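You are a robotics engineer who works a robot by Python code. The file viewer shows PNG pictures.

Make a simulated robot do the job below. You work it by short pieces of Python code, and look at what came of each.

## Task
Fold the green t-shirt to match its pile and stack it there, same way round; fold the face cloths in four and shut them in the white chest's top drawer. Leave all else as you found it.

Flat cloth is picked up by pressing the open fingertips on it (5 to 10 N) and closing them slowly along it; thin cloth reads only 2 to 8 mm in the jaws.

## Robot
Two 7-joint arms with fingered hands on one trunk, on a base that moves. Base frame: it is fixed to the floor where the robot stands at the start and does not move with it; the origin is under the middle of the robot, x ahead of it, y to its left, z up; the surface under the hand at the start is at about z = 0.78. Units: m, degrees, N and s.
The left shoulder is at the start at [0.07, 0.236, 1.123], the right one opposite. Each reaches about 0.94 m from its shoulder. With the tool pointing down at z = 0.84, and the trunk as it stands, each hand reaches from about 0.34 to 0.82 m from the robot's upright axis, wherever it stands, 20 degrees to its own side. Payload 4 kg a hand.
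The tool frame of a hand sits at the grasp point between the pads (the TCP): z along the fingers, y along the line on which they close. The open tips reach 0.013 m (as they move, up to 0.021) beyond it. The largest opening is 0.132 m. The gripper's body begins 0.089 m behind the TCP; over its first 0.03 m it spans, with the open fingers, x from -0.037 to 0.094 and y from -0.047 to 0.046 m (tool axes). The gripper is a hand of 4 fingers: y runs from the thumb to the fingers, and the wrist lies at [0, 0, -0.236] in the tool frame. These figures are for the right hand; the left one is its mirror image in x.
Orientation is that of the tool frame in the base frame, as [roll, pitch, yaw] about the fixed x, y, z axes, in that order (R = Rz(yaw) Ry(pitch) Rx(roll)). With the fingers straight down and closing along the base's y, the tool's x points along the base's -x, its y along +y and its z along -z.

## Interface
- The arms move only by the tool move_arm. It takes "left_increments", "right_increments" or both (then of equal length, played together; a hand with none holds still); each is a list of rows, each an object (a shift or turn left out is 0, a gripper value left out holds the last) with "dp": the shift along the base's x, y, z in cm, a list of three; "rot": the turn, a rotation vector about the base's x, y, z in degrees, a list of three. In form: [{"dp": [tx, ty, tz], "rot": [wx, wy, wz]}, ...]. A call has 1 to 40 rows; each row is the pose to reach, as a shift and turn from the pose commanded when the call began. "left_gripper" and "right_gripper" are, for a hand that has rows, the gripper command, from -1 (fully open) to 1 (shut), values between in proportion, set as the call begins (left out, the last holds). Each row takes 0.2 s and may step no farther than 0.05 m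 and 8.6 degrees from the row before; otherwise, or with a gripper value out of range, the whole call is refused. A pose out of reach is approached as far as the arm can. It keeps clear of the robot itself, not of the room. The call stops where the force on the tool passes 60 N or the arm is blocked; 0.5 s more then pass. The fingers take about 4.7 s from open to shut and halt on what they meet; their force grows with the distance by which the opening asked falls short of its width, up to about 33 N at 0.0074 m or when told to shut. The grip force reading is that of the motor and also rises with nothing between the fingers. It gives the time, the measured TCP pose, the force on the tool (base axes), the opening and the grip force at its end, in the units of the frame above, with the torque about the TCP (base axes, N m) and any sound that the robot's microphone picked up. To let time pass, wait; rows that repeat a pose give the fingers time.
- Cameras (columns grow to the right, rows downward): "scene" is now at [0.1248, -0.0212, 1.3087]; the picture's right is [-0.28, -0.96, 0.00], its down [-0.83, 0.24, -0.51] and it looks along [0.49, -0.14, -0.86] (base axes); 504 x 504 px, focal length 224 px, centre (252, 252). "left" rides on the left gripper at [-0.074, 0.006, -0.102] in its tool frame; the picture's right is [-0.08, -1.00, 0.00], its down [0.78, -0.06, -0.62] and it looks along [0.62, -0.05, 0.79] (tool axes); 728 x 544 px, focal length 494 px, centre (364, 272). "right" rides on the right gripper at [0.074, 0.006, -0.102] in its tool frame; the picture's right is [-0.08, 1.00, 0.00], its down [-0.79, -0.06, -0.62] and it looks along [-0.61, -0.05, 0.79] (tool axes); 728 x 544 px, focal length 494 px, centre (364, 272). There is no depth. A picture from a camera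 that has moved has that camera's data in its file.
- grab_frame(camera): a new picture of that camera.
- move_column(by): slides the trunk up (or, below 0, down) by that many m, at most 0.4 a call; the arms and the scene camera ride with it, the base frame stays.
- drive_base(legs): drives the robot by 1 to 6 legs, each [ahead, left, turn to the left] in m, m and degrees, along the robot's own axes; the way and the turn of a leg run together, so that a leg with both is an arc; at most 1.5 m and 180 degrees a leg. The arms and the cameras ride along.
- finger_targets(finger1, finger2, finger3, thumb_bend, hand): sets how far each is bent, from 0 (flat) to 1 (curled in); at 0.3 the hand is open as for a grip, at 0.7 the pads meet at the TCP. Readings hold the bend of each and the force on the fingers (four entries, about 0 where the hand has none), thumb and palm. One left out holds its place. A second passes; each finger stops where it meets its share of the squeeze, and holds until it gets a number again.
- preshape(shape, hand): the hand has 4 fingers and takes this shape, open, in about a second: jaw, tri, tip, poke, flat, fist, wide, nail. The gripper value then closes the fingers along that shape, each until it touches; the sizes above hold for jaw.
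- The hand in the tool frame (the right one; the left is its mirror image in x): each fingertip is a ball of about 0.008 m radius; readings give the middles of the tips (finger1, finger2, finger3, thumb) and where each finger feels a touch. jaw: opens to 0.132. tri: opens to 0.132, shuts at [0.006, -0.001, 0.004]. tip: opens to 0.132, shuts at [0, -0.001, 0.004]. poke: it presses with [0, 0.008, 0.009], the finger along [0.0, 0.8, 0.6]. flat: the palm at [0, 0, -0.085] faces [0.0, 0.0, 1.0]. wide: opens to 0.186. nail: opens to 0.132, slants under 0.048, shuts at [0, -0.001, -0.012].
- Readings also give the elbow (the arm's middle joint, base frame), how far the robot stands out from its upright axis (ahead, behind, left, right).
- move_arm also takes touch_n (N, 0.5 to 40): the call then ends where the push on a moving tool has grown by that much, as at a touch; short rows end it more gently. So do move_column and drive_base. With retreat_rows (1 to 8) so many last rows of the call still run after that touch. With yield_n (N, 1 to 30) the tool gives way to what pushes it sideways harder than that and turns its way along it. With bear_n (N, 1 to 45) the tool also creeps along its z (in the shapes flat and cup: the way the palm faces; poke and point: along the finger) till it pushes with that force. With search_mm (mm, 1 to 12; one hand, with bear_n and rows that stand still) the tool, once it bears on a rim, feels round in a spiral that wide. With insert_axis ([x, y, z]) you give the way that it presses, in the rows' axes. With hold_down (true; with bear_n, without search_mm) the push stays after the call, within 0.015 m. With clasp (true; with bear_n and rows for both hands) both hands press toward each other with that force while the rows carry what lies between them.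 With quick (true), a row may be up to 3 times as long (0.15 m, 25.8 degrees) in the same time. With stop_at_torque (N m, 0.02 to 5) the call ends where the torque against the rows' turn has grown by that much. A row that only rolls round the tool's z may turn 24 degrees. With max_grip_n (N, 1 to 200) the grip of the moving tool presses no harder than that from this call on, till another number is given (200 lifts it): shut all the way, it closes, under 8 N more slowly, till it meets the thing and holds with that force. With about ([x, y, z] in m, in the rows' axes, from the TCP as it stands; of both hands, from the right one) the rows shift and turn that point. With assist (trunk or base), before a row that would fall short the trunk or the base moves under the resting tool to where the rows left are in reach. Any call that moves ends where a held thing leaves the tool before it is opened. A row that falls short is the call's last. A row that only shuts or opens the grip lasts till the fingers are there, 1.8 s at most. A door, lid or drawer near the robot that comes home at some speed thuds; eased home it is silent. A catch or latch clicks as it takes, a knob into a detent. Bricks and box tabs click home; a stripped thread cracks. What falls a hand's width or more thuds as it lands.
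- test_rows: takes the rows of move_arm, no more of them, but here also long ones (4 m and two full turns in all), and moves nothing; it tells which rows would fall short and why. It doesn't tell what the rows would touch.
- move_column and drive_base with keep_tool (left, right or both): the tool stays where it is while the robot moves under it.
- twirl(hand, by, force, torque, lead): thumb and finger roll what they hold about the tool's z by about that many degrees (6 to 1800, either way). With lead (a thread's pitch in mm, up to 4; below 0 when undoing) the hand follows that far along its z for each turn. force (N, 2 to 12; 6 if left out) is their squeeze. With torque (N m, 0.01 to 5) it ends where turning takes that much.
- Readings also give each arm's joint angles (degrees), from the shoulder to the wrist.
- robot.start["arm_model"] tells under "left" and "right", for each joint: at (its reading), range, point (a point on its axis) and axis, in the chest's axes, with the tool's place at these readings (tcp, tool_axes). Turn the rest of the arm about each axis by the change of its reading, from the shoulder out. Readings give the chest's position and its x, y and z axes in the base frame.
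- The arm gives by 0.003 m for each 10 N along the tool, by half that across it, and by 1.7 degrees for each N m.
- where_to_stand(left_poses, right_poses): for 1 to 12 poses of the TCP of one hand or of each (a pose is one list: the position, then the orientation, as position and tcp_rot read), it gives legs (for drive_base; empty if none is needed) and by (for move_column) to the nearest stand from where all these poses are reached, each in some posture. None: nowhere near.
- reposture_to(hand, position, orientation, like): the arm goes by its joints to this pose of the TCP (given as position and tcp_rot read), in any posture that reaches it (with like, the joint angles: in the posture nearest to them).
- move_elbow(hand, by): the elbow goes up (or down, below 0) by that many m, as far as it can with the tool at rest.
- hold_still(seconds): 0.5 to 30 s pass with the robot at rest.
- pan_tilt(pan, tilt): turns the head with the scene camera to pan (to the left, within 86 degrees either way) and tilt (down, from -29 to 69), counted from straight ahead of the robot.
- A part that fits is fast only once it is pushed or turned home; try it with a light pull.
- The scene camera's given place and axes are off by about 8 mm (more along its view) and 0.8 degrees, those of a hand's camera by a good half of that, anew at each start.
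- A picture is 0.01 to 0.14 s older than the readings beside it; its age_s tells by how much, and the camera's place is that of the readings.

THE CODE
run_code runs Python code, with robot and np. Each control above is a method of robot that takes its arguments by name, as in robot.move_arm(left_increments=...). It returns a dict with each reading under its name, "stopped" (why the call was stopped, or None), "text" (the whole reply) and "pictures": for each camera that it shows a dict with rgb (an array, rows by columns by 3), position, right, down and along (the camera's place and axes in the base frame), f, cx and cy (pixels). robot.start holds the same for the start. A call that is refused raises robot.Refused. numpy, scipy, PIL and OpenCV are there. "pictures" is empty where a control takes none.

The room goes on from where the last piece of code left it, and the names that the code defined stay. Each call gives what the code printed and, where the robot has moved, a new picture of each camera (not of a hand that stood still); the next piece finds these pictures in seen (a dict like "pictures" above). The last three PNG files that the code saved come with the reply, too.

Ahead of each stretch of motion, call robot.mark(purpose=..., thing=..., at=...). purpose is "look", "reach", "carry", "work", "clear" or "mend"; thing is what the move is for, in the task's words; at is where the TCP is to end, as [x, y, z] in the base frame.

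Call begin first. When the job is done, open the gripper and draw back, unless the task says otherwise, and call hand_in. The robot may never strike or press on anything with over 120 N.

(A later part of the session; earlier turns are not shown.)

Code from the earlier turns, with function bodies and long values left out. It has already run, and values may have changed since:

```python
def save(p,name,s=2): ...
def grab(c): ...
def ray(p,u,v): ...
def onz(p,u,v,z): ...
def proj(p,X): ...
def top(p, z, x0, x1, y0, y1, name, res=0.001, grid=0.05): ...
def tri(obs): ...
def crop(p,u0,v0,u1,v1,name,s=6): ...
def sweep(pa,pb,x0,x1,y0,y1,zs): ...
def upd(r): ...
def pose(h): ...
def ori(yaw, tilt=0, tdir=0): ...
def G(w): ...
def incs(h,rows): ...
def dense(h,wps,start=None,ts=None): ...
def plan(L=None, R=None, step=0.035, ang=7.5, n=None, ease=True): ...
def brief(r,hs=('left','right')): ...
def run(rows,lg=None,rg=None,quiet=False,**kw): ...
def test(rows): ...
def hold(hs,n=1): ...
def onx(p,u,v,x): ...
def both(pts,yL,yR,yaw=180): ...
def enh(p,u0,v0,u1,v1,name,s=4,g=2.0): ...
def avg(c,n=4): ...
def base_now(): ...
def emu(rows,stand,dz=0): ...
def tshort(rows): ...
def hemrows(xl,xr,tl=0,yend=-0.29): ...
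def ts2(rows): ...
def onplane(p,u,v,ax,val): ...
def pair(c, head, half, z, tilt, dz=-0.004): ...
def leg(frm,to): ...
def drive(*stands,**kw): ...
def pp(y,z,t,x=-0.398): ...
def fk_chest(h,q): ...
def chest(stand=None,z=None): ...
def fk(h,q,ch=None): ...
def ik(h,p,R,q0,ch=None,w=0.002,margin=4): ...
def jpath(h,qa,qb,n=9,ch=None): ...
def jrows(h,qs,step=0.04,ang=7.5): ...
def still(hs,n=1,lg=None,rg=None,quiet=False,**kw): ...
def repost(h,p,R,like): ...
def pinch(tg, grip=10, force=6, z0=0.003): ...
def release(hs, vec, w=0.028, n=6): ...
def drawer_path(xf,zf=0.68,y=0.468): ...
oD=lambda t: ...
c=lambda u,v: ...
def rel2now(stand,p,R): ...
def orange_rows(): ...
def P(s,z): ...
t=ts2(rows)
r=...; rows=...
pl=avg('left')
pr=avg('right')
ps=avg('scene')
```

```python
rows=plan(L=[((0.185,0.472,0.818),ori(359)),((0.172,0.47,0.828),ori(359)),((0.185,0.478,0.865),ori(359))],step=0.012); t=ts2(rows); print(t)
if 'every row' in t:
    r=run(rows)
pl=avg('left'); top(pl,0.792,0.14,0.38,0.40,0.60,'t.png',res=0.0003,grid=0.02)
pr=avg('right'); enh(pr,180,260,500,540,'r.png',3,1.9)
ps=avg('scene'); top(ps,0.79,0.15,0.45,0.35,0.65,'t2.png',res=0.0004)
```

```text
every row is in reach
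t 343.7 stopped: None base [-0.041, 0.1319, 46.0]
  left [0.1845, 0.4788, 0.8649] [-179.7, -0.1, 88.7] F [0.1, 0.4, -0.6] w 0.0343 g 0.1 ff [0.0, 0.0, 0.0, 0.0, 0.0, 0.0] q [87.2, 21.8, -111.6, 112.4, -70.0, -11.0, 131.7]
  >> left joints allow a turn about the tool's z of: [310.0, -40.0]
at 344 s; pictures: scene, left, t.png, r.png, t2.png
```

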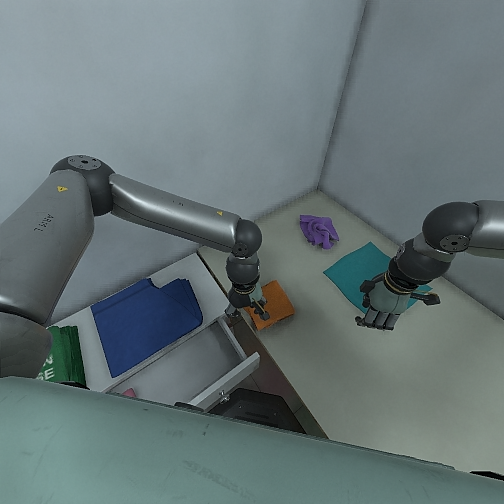

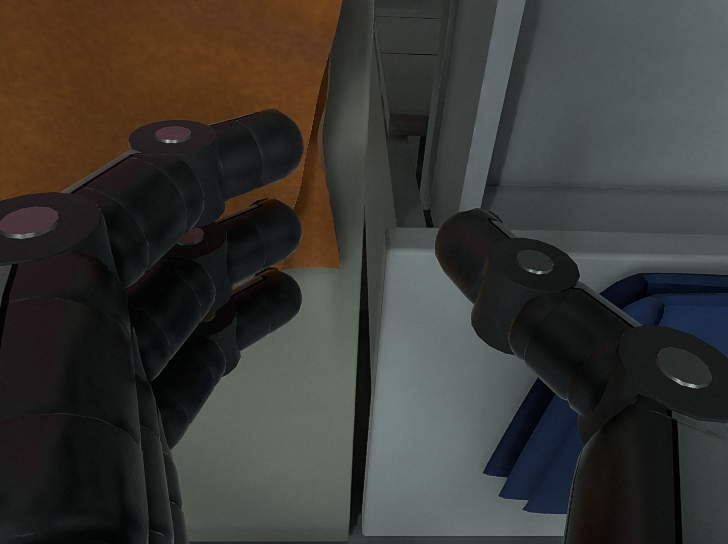

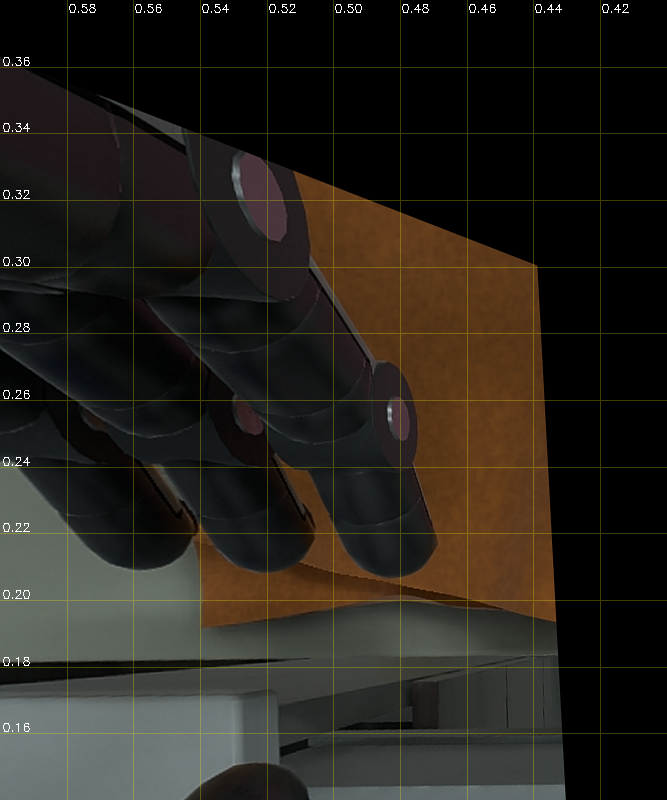

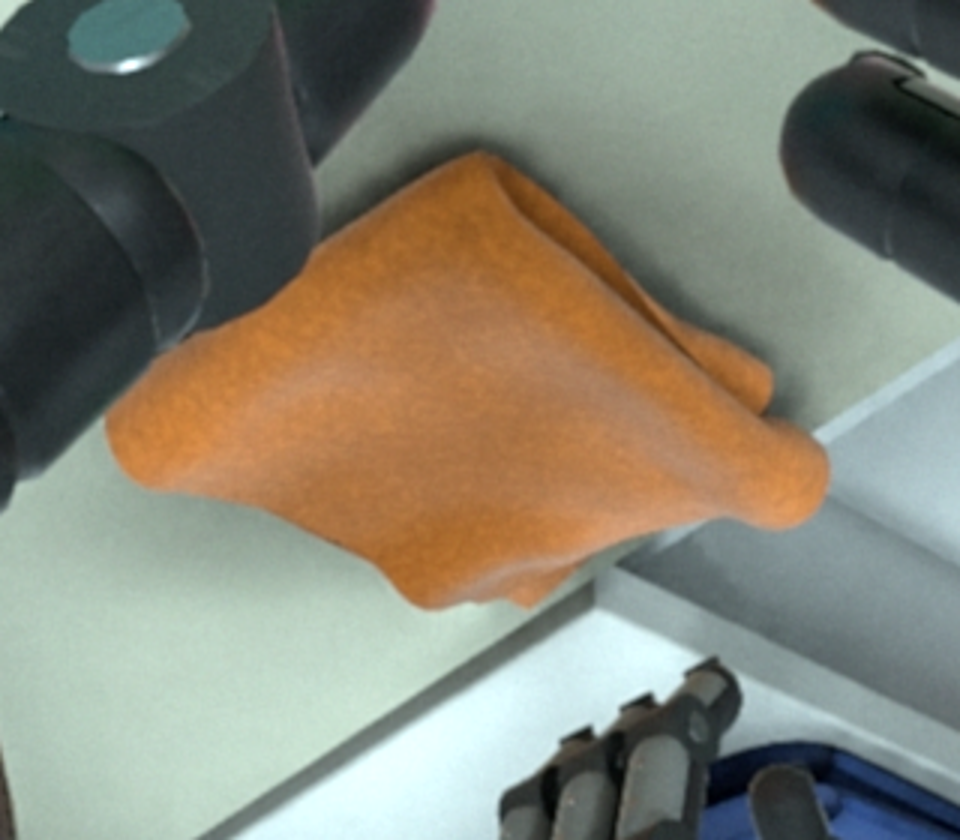

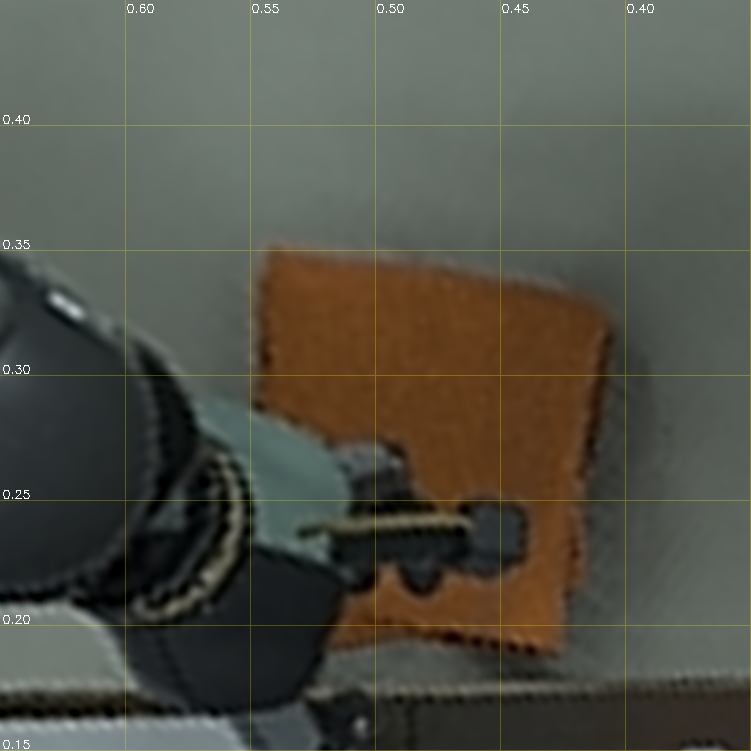

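```python
o=ori(358,14,358)
rows=plan(L=[((0.2145,0.479,0.83),o),((0.215,0.479,0.8045),o)],step=0.02); t=ts2(rows); print(t)
if 'every row' in t:
    run(rows,quiet=True,lg=G(0.031))
    r=still(('left',),5,bear_n=7)
    print(r['left_fingertips'])
    pl=avg('left'); enh(pl,150,60,560,420,'l.png',3,2.0)
```

```text
every row is in reach
t 346.5 stopped: None base [-0.041, 0.1319, 46.0]
  left [0.2159, 0.4789, 0.8043] [165.7, -0.1, 88.4] F [-2.5, 1.5, 8.5] w 0.0297 g 0.0 ff [0.1, 0.0, 0.0, 0.1, 4.4, 0.0] q [78.3, 27.2, -115.3, 110.5, -50.8, -27.6, 117.6]
  >> left joints allow a turn about the tool's z of: [300.0, -60.0]
[[-0.0236, 0.0234, 0.0059], [0.0006, 0.0233, 0.0061], [0.0226, 0.0233, 0.0053], [-0.0003, -0.0251, 0.004]]
at 347 s; pictures: scene, left, l.png
```

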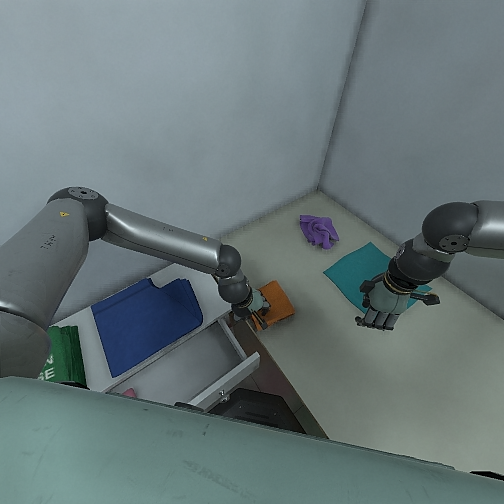

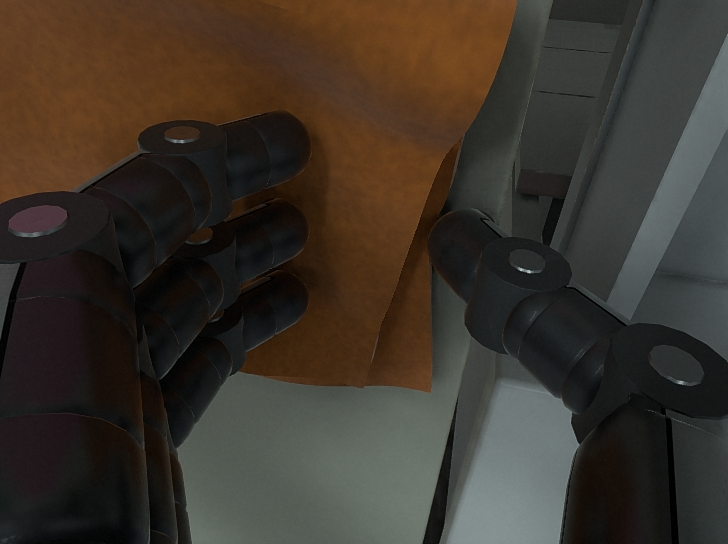

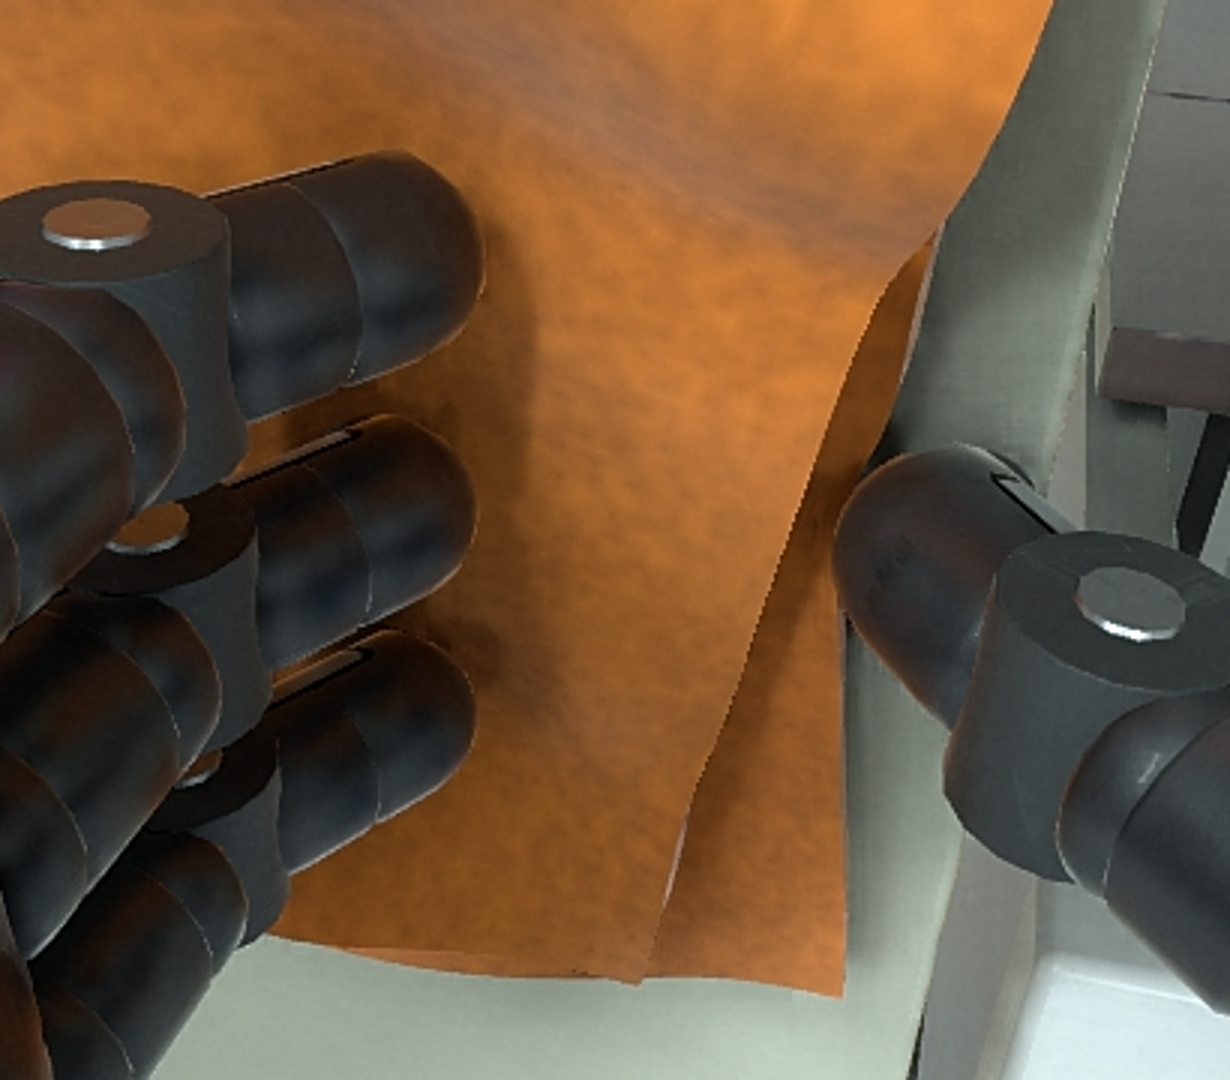

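```python
r=still(('left',),1,lg=1,bear_n=7,max_grip_n=10)
print(r['left_fingertips'])
pl=avg('left'); enh(pl,150,20,600,420,'l0.png',2,2.0)
p0=pose('left')[0]
rows=plan(L=[(p0+[0.004,0,0.016],ori(358,12,358)),(p0+[0.014,-0.001,0.034],ori(357,9,358))],step=0.012)
r=run(rows); print(r['left_fingertips'])
pl=avg('left'); enh(pl,100,0,650,420,'l.png',2,2.0)
pr=avg('right'); enh(pr,180,260,500,540,'r.png',3,1.9)
```

```text
t 349.2 stopped: None base [-0.041, 0.1319, 46.0]
  left [0.2182, 0.4791, 0.8048] [165.4, -0.1, 88.5] F [2.4, 1.2, 7.4] w 0.0 g 10.1 ff [0.0, 0.1, 0.0, 0.0, 0.0, 0.0] q [78.2, 27.3, -115.2, 110.4, -50.5, -27.8, 117.4]
  >> left joints allow a turn about the tool's z of: [300.0, -60.0]
[[-0.0225, 0.0134, 0.0051], [-0.0006, 0.0161, 0.0064], [0.023, 0.0019, 0.0051], [-0.0005, -0.0039, 0.0022]]
t 350.6 stopped: None base [-0.041, 0.1319, 46.0]
  left [0.2298, 0.478, 0.836] [171.5, 0.0, 87.0] F [-0.2, 0.3, -0.6] w 0.0 g 9.9 ff [0.0, 0.1, 0.0, 0.0, 0.1, 0.1] q [82.4, 22.2, -111.7, 107.9, -61.1, -19.0, 122.9]
  >> left joints allow a turn about the tool's z of: [310.0, -50.0]
[[-0.0226, 0.008, 0.003], [-0.0006, 0.0161, 0.0064], [0.0225, -0.002, 0.0031], [-0.0005, -0.0039, 0.0022]]
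at 351 s; pictures: scene, left, l0.png, l.png, r.png
```

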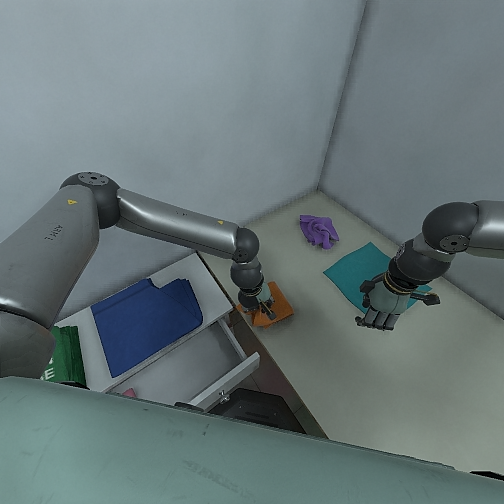

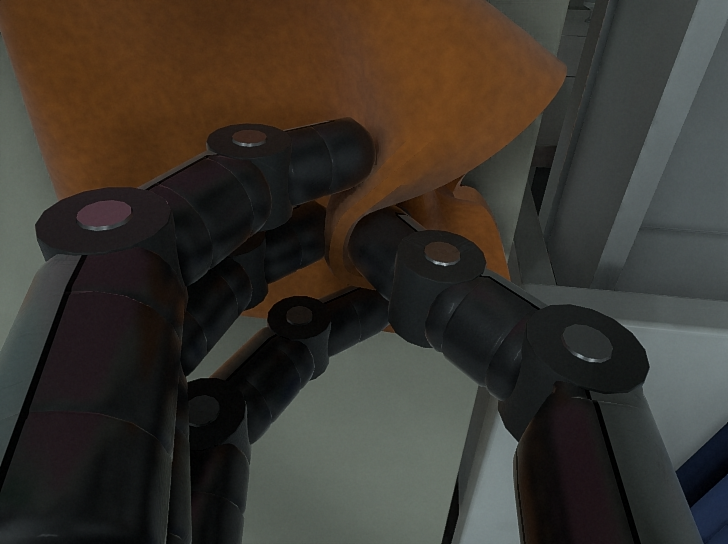

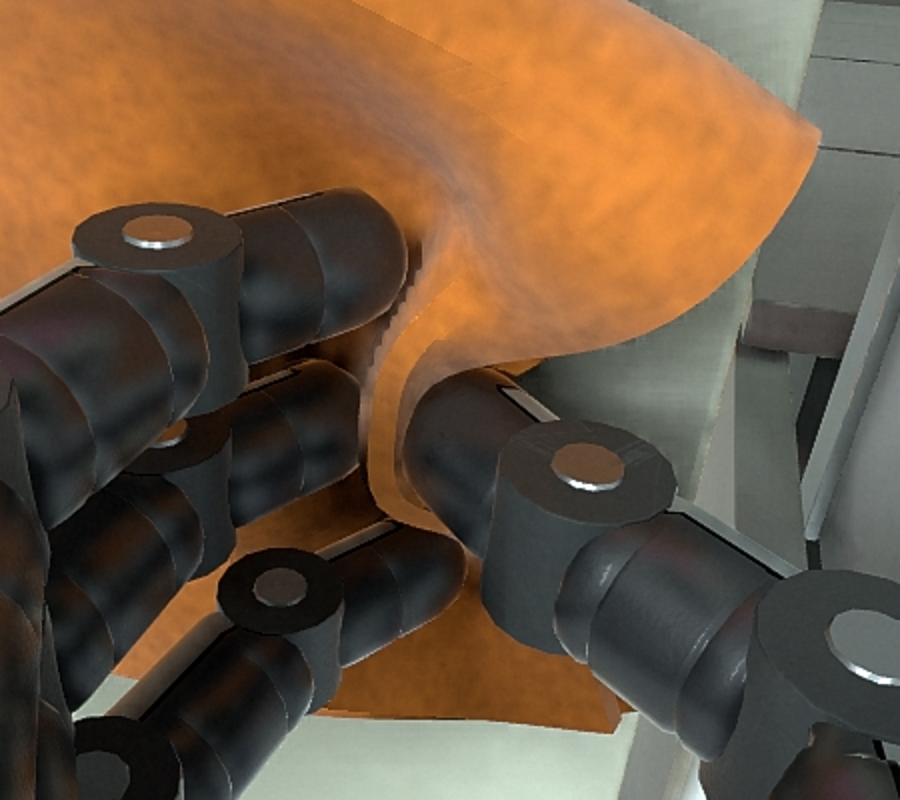

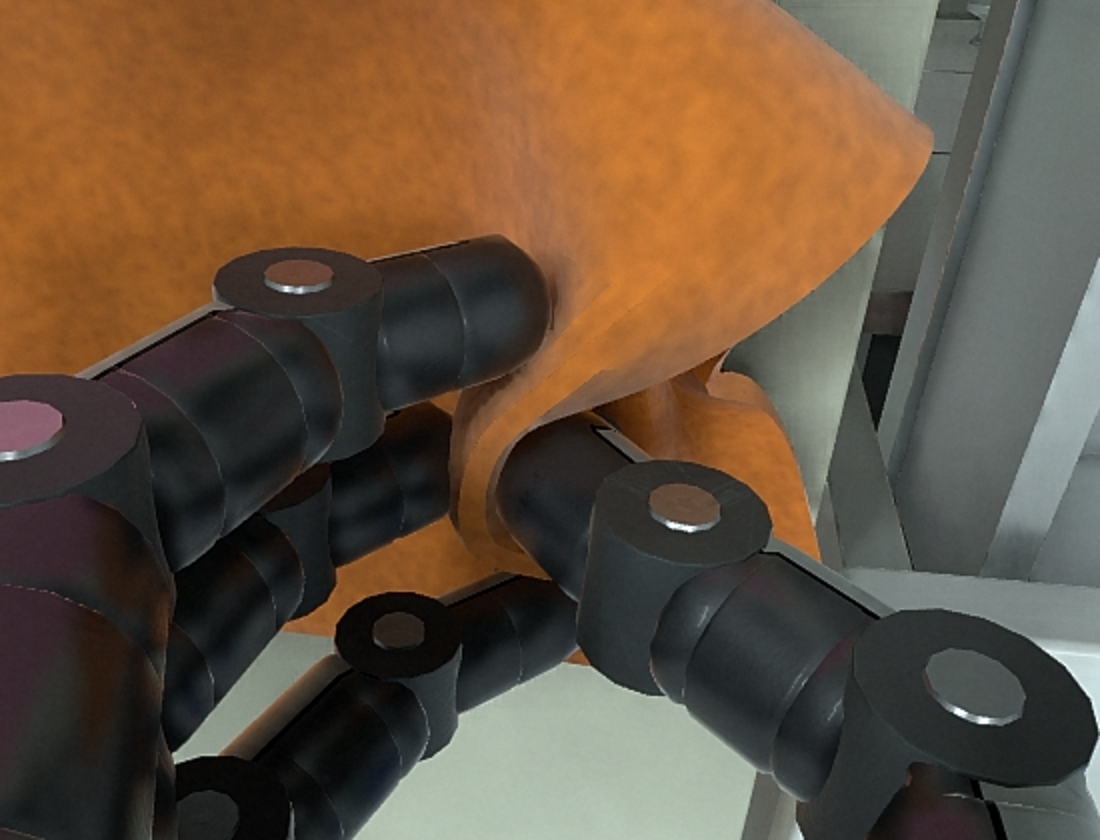

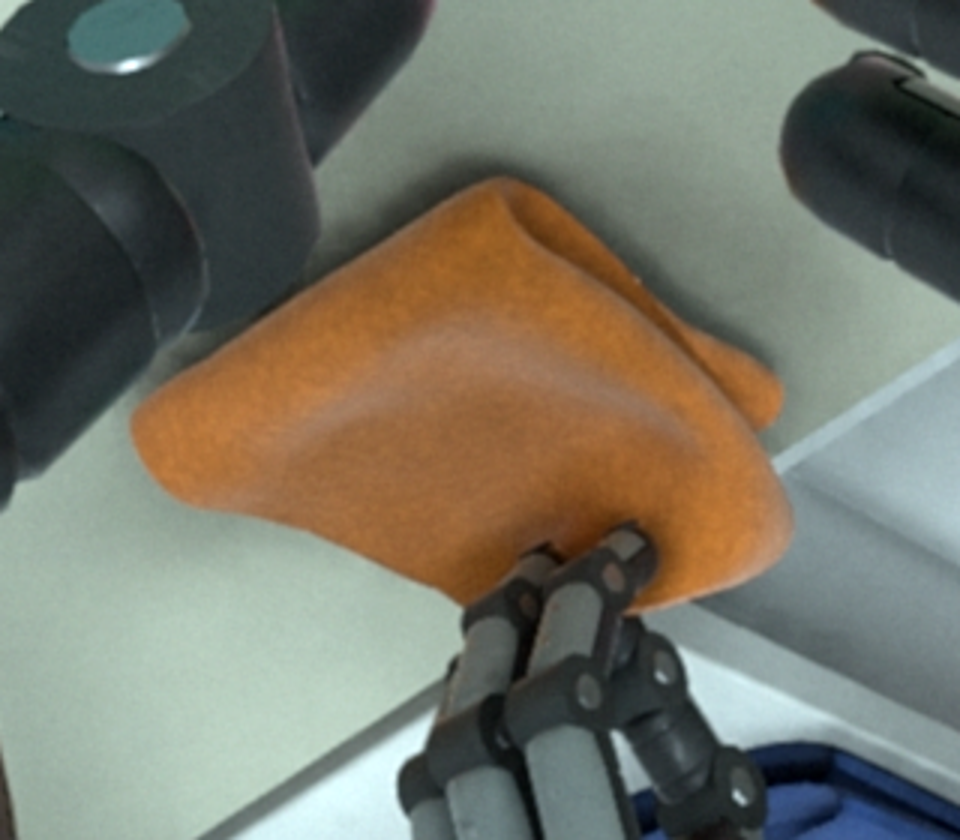

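```python
pl=avg('left',8); enh(pl,300,130,540,350,'l.png',5,2.6)
ps=avg('scene',8); enh(ps,225,265,315,345,'s.png',10,1.6)
```

```text
at 351 s; pictures: l.png, s.png
```

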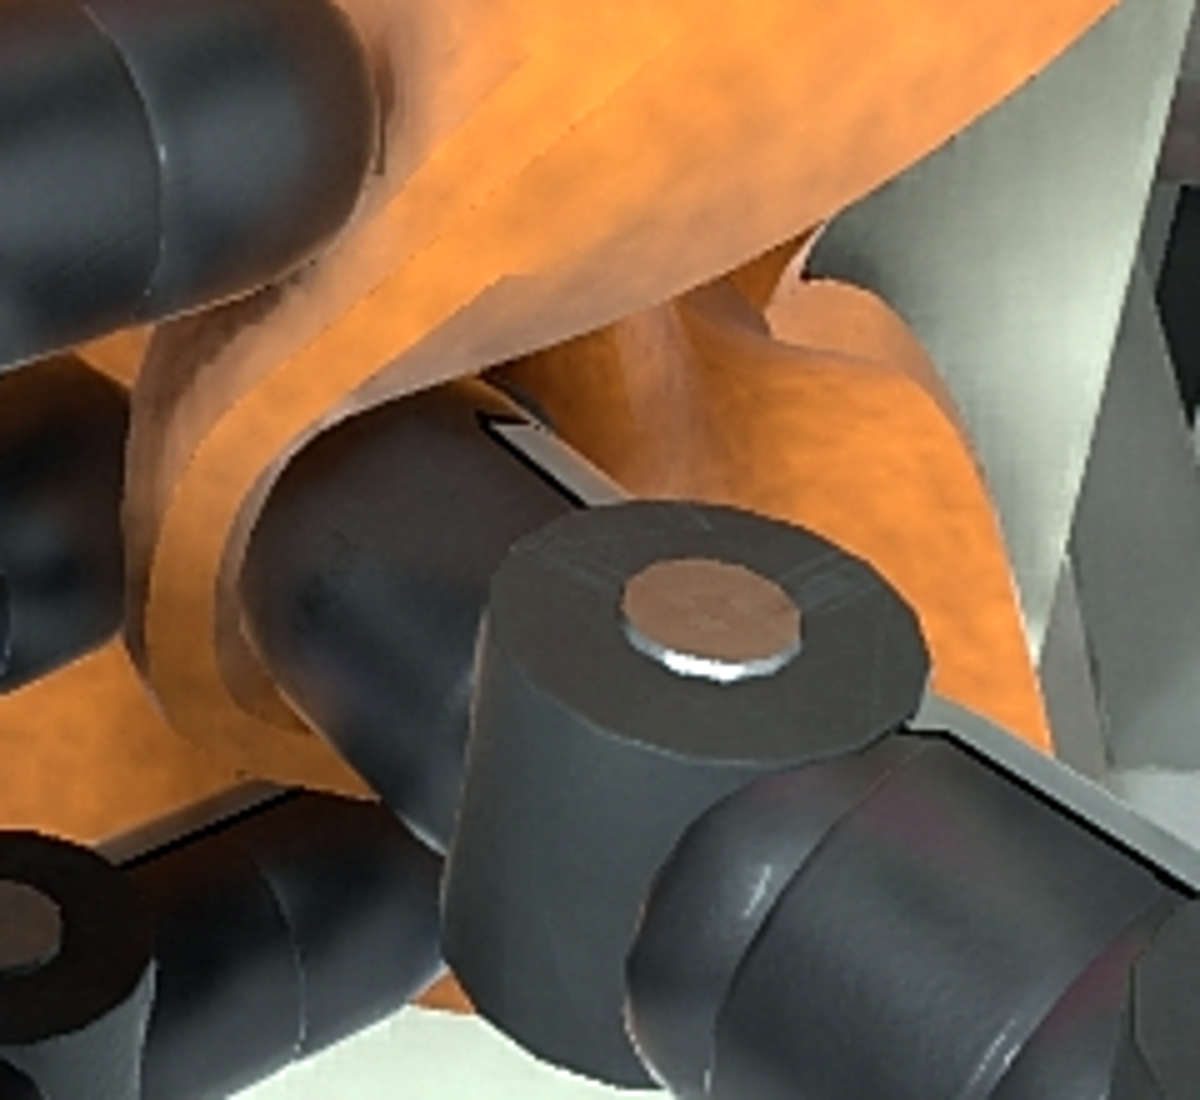

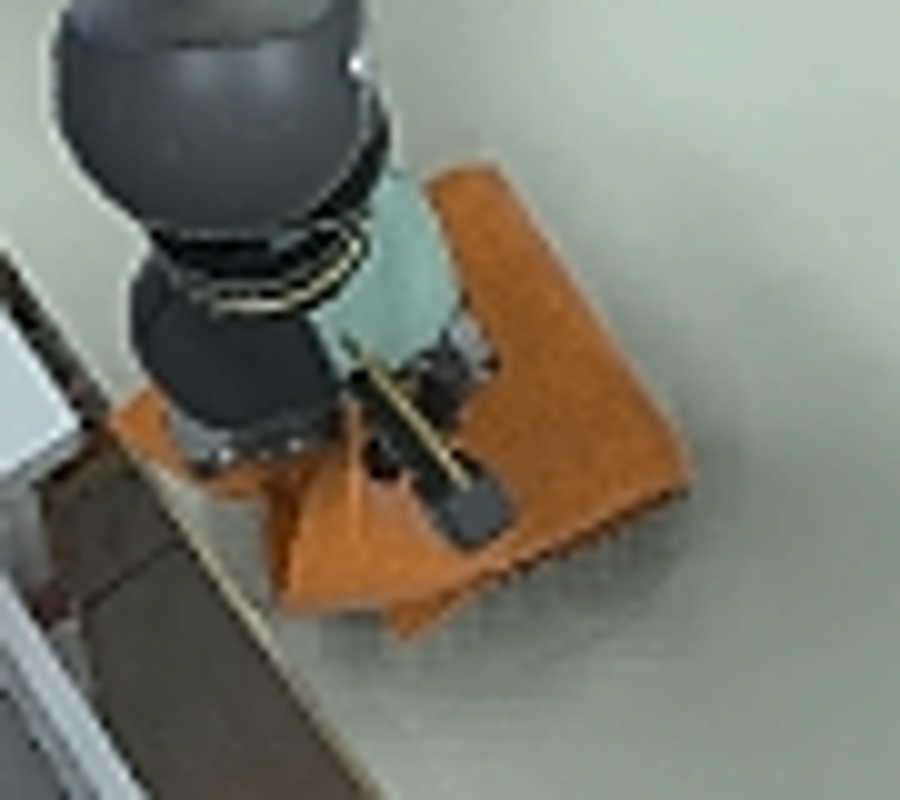

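```python
rows=plan(L=[((0.222,0.479,0.824),ori(358,7,358)),((0.2185,0.479,0.812),ori(358,6,358))],step=0.016); t=ts2(rows); print(t)
if 'every row' in t:
    r=run(rows,quiet=True)
    p0=pose('left')[0]
    rows={'left':[(p0+np.array([-0.022,0.0,0.005])*(i+1)/8,ori(358,6-6*(i+1)/8,358)) for i in range(8)]}
    r=run(rows,lg=G(0.042),quiet=True)
    rows=plan(L=[((0.192,0.482,0.835),ori(358)),((0.20,0.50,0.85),ori(358))],step=0.016)
    r=run(rows)
pl=avg('left'); top(pl,0.792,0.14,0.32,0.42,0.60,'t.png',res=0.00025,grid=0.02)
pr=avg('right'); enh(pr,180,260,500,540,'r.png',3,1.9)
ps=avg('scene'); top(ps,0.79,0.15,0.45,0.35,0.65,'t2.png',res=0.0004)
```

```text
every row is in reach
t 354.9 stopped: None base [-0.041, 0.1319, 46.0]
  left [0.2009, 0.5003, 0.8504] [179.9, 0.0, 88.0] F [0.1, 0.6, -0.8] w 0.0413 g 0.1 ff [0.0, 0.0, 0.0, 0.0, 0.0, 0.0] q [85.0, 22.2, -111.1, 106.3, -68.9, -11.0, 124.6]
  >> left joints allow a turn about the tool's z of: [310.0, -50.0]
at 355 s; pictures: scene, left, t.png, r.png, t2.png
```

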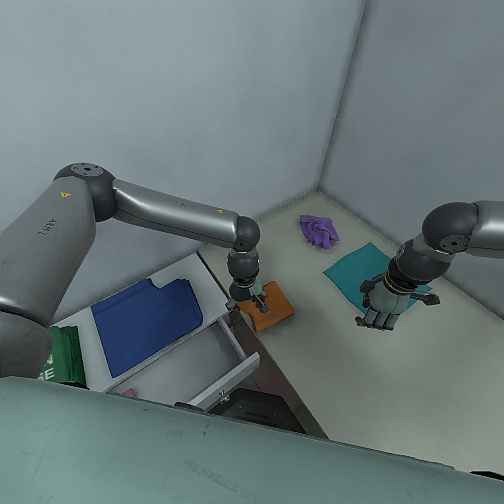

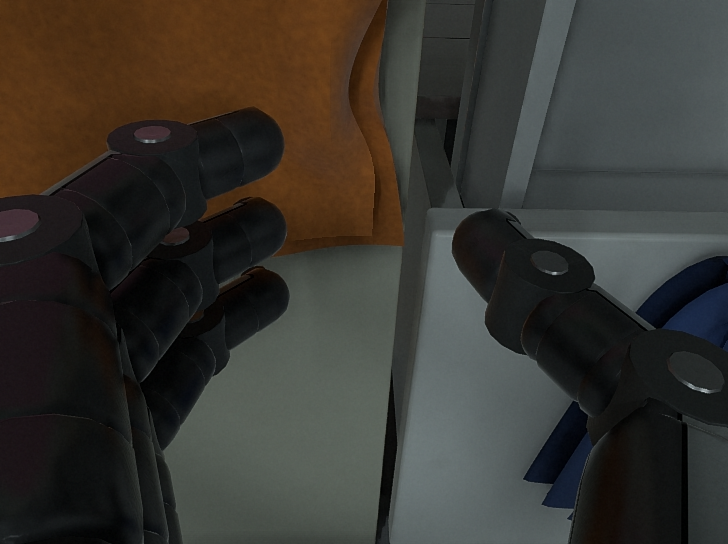

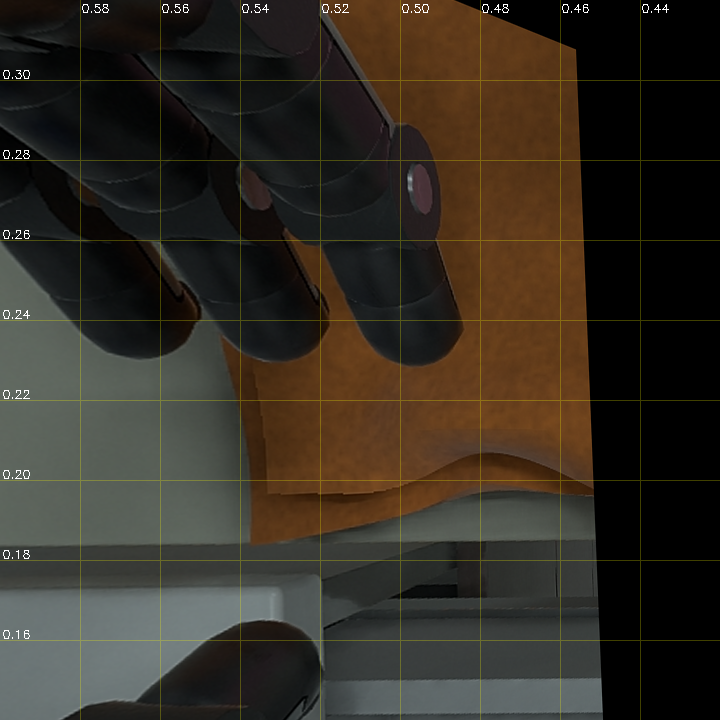

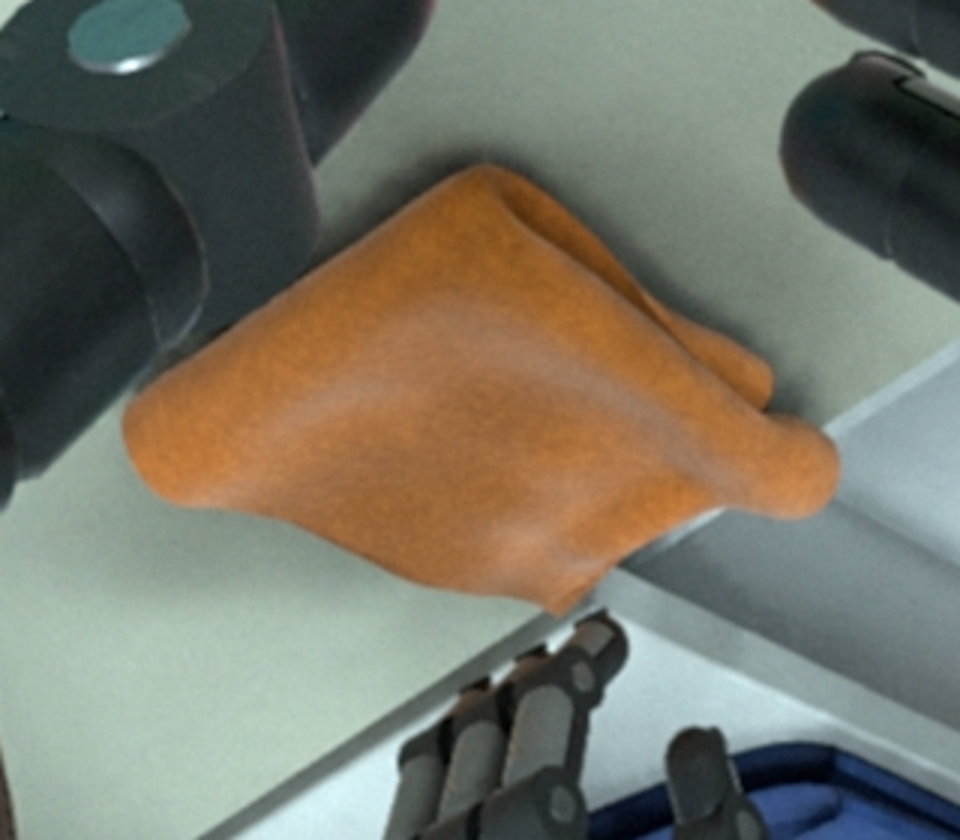

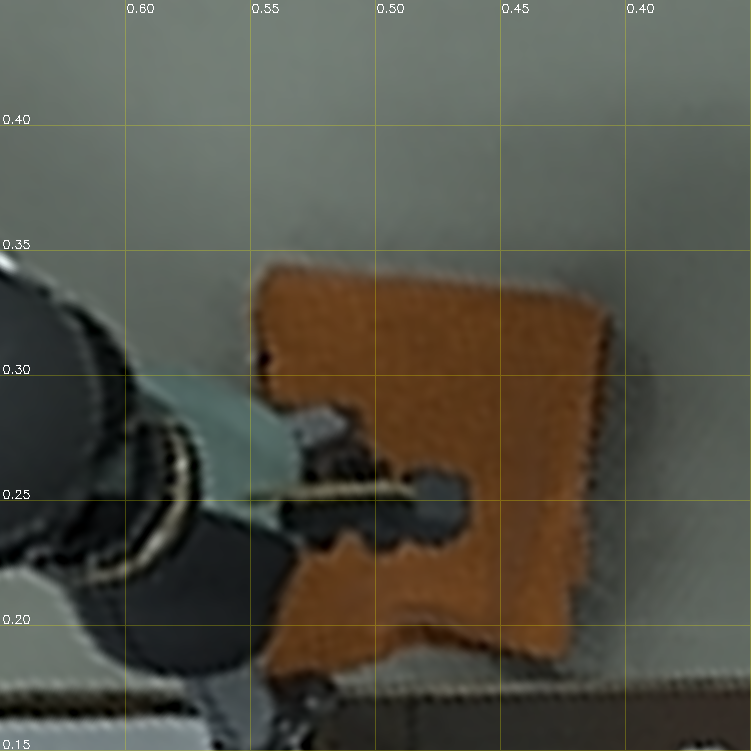

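```python
o=ori(358,16,358)
rows=plan(L=[((0.207,0.513,0.825),o),((0.208,0.513,0.804),o)],step=0.018); t=ts2(rows); print(t)
if 'every row' in t:
    run(rows,quiet=True,lg=G(0.046))
    r=still(('left',),5,bear_n=7)
    print(r['left_fingertips'])
    pl=avg('left'); enh(pl,150,60,560,420,'l.png',3,2.0)
```

```text
every row is in reach
t 357.9 stopped: None base [-0.041, 0.1319, 46.0]
  left [0.2081, 0.5134, 0.7998] [164.0, -0.1, 88.0] F [-1.9, 1.0, 3.9] w 0.0479 g 0.1 ff [0.0, 0.1, 0.0, 0.0, 1.7, 0.0] q [77.4, 33.4, -114.8, 109.8, -46.7, -26.6, 109.0]
  >> left joints allow a turn about the tool's z of: [290.0, -70.0]
[[-0.0235, 0.0306, 0.0049], [0.0002, 0.0312, 0.004], [0.0227, 0.0315, 0.0057], [0.0001, -0.0333, 0.0037]]
at 358 s; pictures: scene, left, l.png
```

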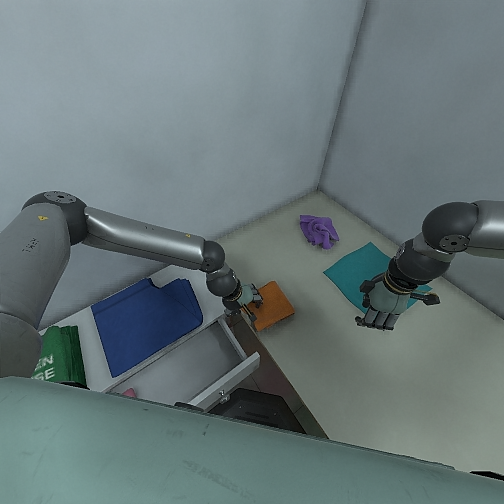

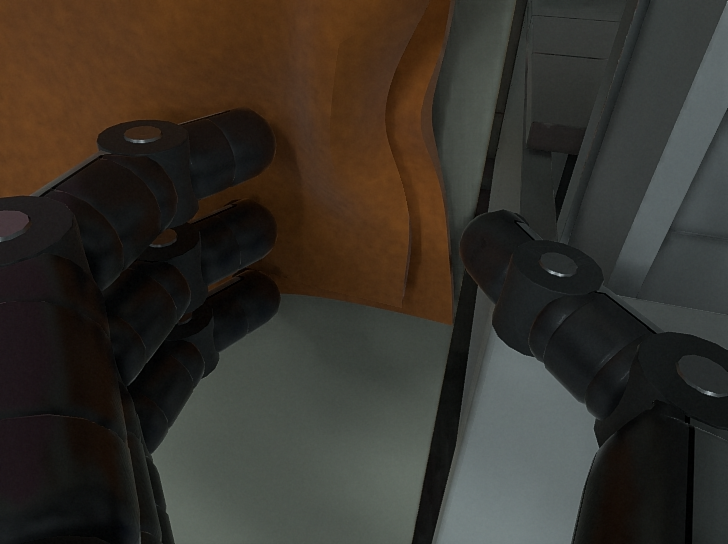

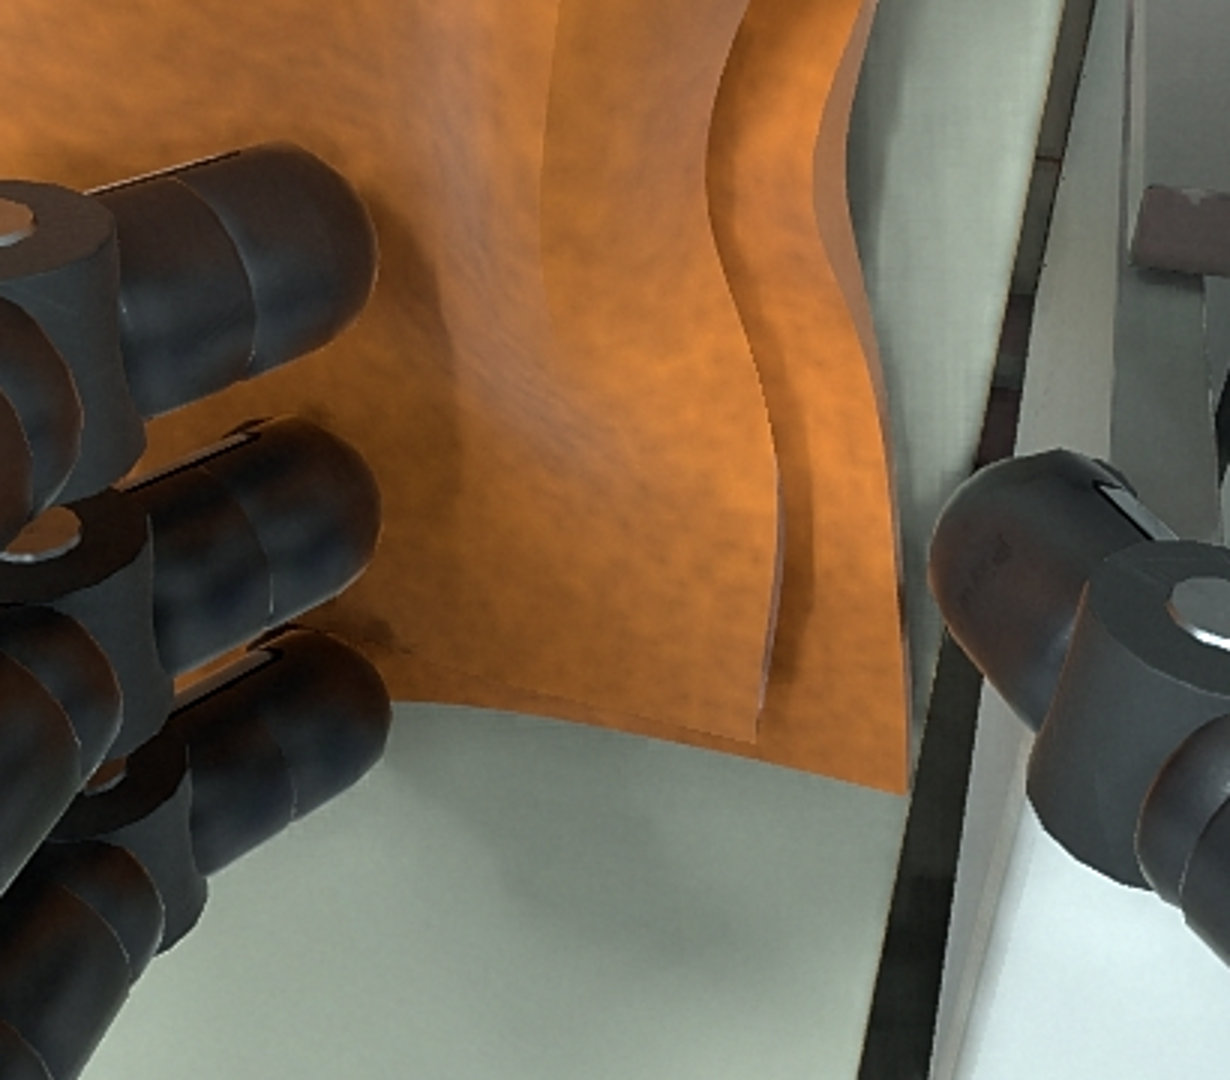

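```python
r=still(('left',),1,lg=1,bear_n=6,max_grip_n=10)
print(r['left_fingertips'])
pl=avg('left'); enh(pl,200,60,580,420,'l.png',3,2.2)
pr=avg('right'); enh(pr,180,260,500,540,'r.png',3,1.9)
```

```text
t 361.2 stopped: None base [-0.041, 0.1319, 46.0]
  left [0.2096, 0.5126, 0.8016] [163.9, 0.0, 88.0] F [0.6, 0.6, 6.6] w 0.0195 g 5.9 ff [0.0, 0.1, 0.0, 0.0, 2.6, 0.0] q [77.4, 33.4, -114.6, 109.8, -46.9, -26.6, 109.1]
  >> left joints allow a turn about the tool's z of: [290.0, -70.0]
[[-0.023, 0.0054, 0.0052], [0.0003, 0.004, 0.0052], [0.023, -0.0004, 0.0044], [0.0001, -0.0333, 0.0037]]
at 362 s; pictures: scene, left, l.png, r.png
```

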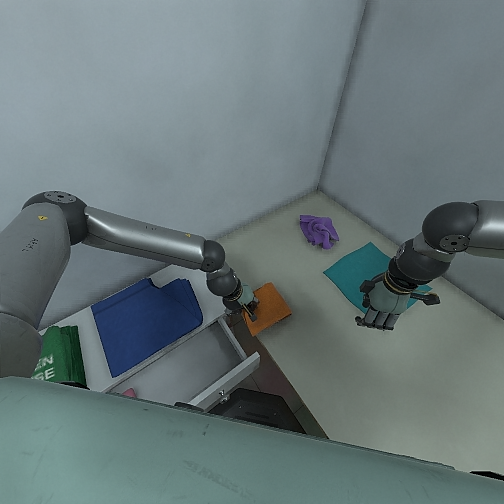

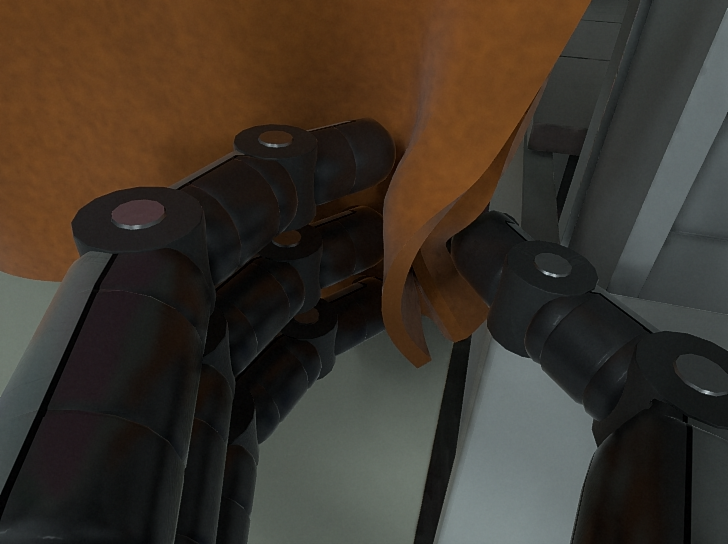

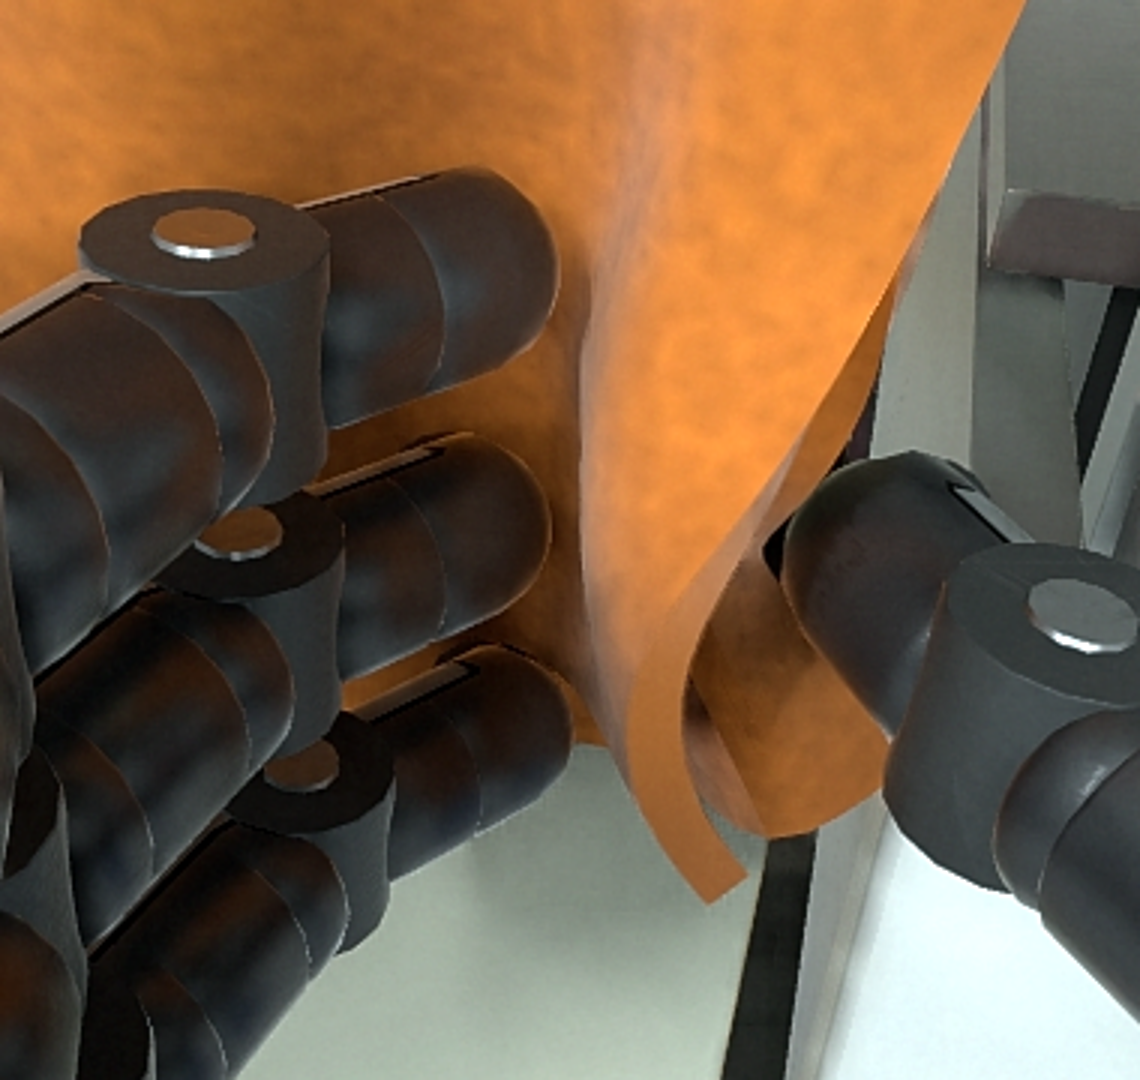

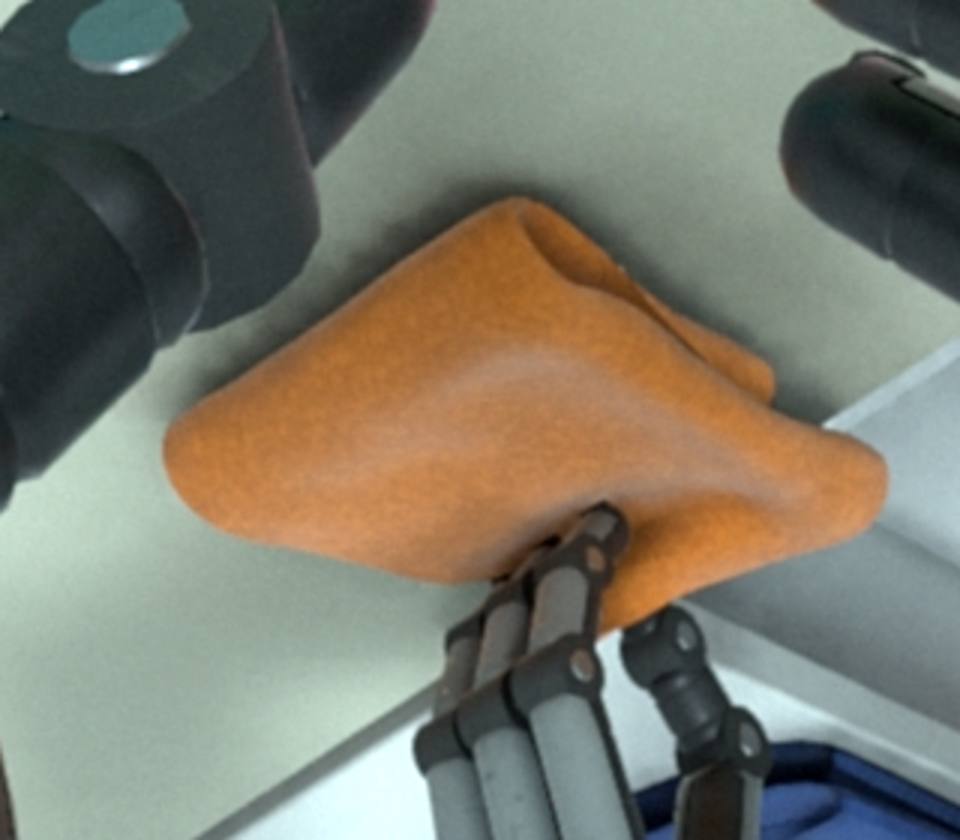

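```python
p0=pose('left')[0]
rows={'left':[(p0+[0.001*i/3,0,0.0007*i],ori(358,16-4*i,358)) for i in (1,2,3)]}
r=run(rows,quiet=True)
r=still(('left',),1,lg=1,max_grip_n=10)
print(r['left_fingertips'])
pl=avg('left'); enh(pl,200,60,580,420,'l.png',3,2.2)
pr=avg('right'); enh(pr,180,260,500,540,'r.png',3,1.9)
```

```text
t 363.7 stopped: None base [-0.041, 0.1319, 46.0]
  left [0.2106, 0.5128, 0.8026] [176.3, 0.0, 87.7] F [1.5, -0.4, 2.3] w 0.0092 g 10.3 ff [0.1, 0.0, 0.0, 0.0, 0.0, 0.0] q [79.7, 23.5, -112.8, 101.0, -61.6, -16.2, 116.8]
  >> left joints allow a turn about the tool's z of: [300.0, -60.0]
[[-0.0229, -0.0032, 0.0037], [0.0002, -0.0002, 0.005], [0.0231, -0.005, 0.0026], [0.0001, -0.0235, 0.002]]
at 364 s; pictures: scene, left, l.png, r.png
```

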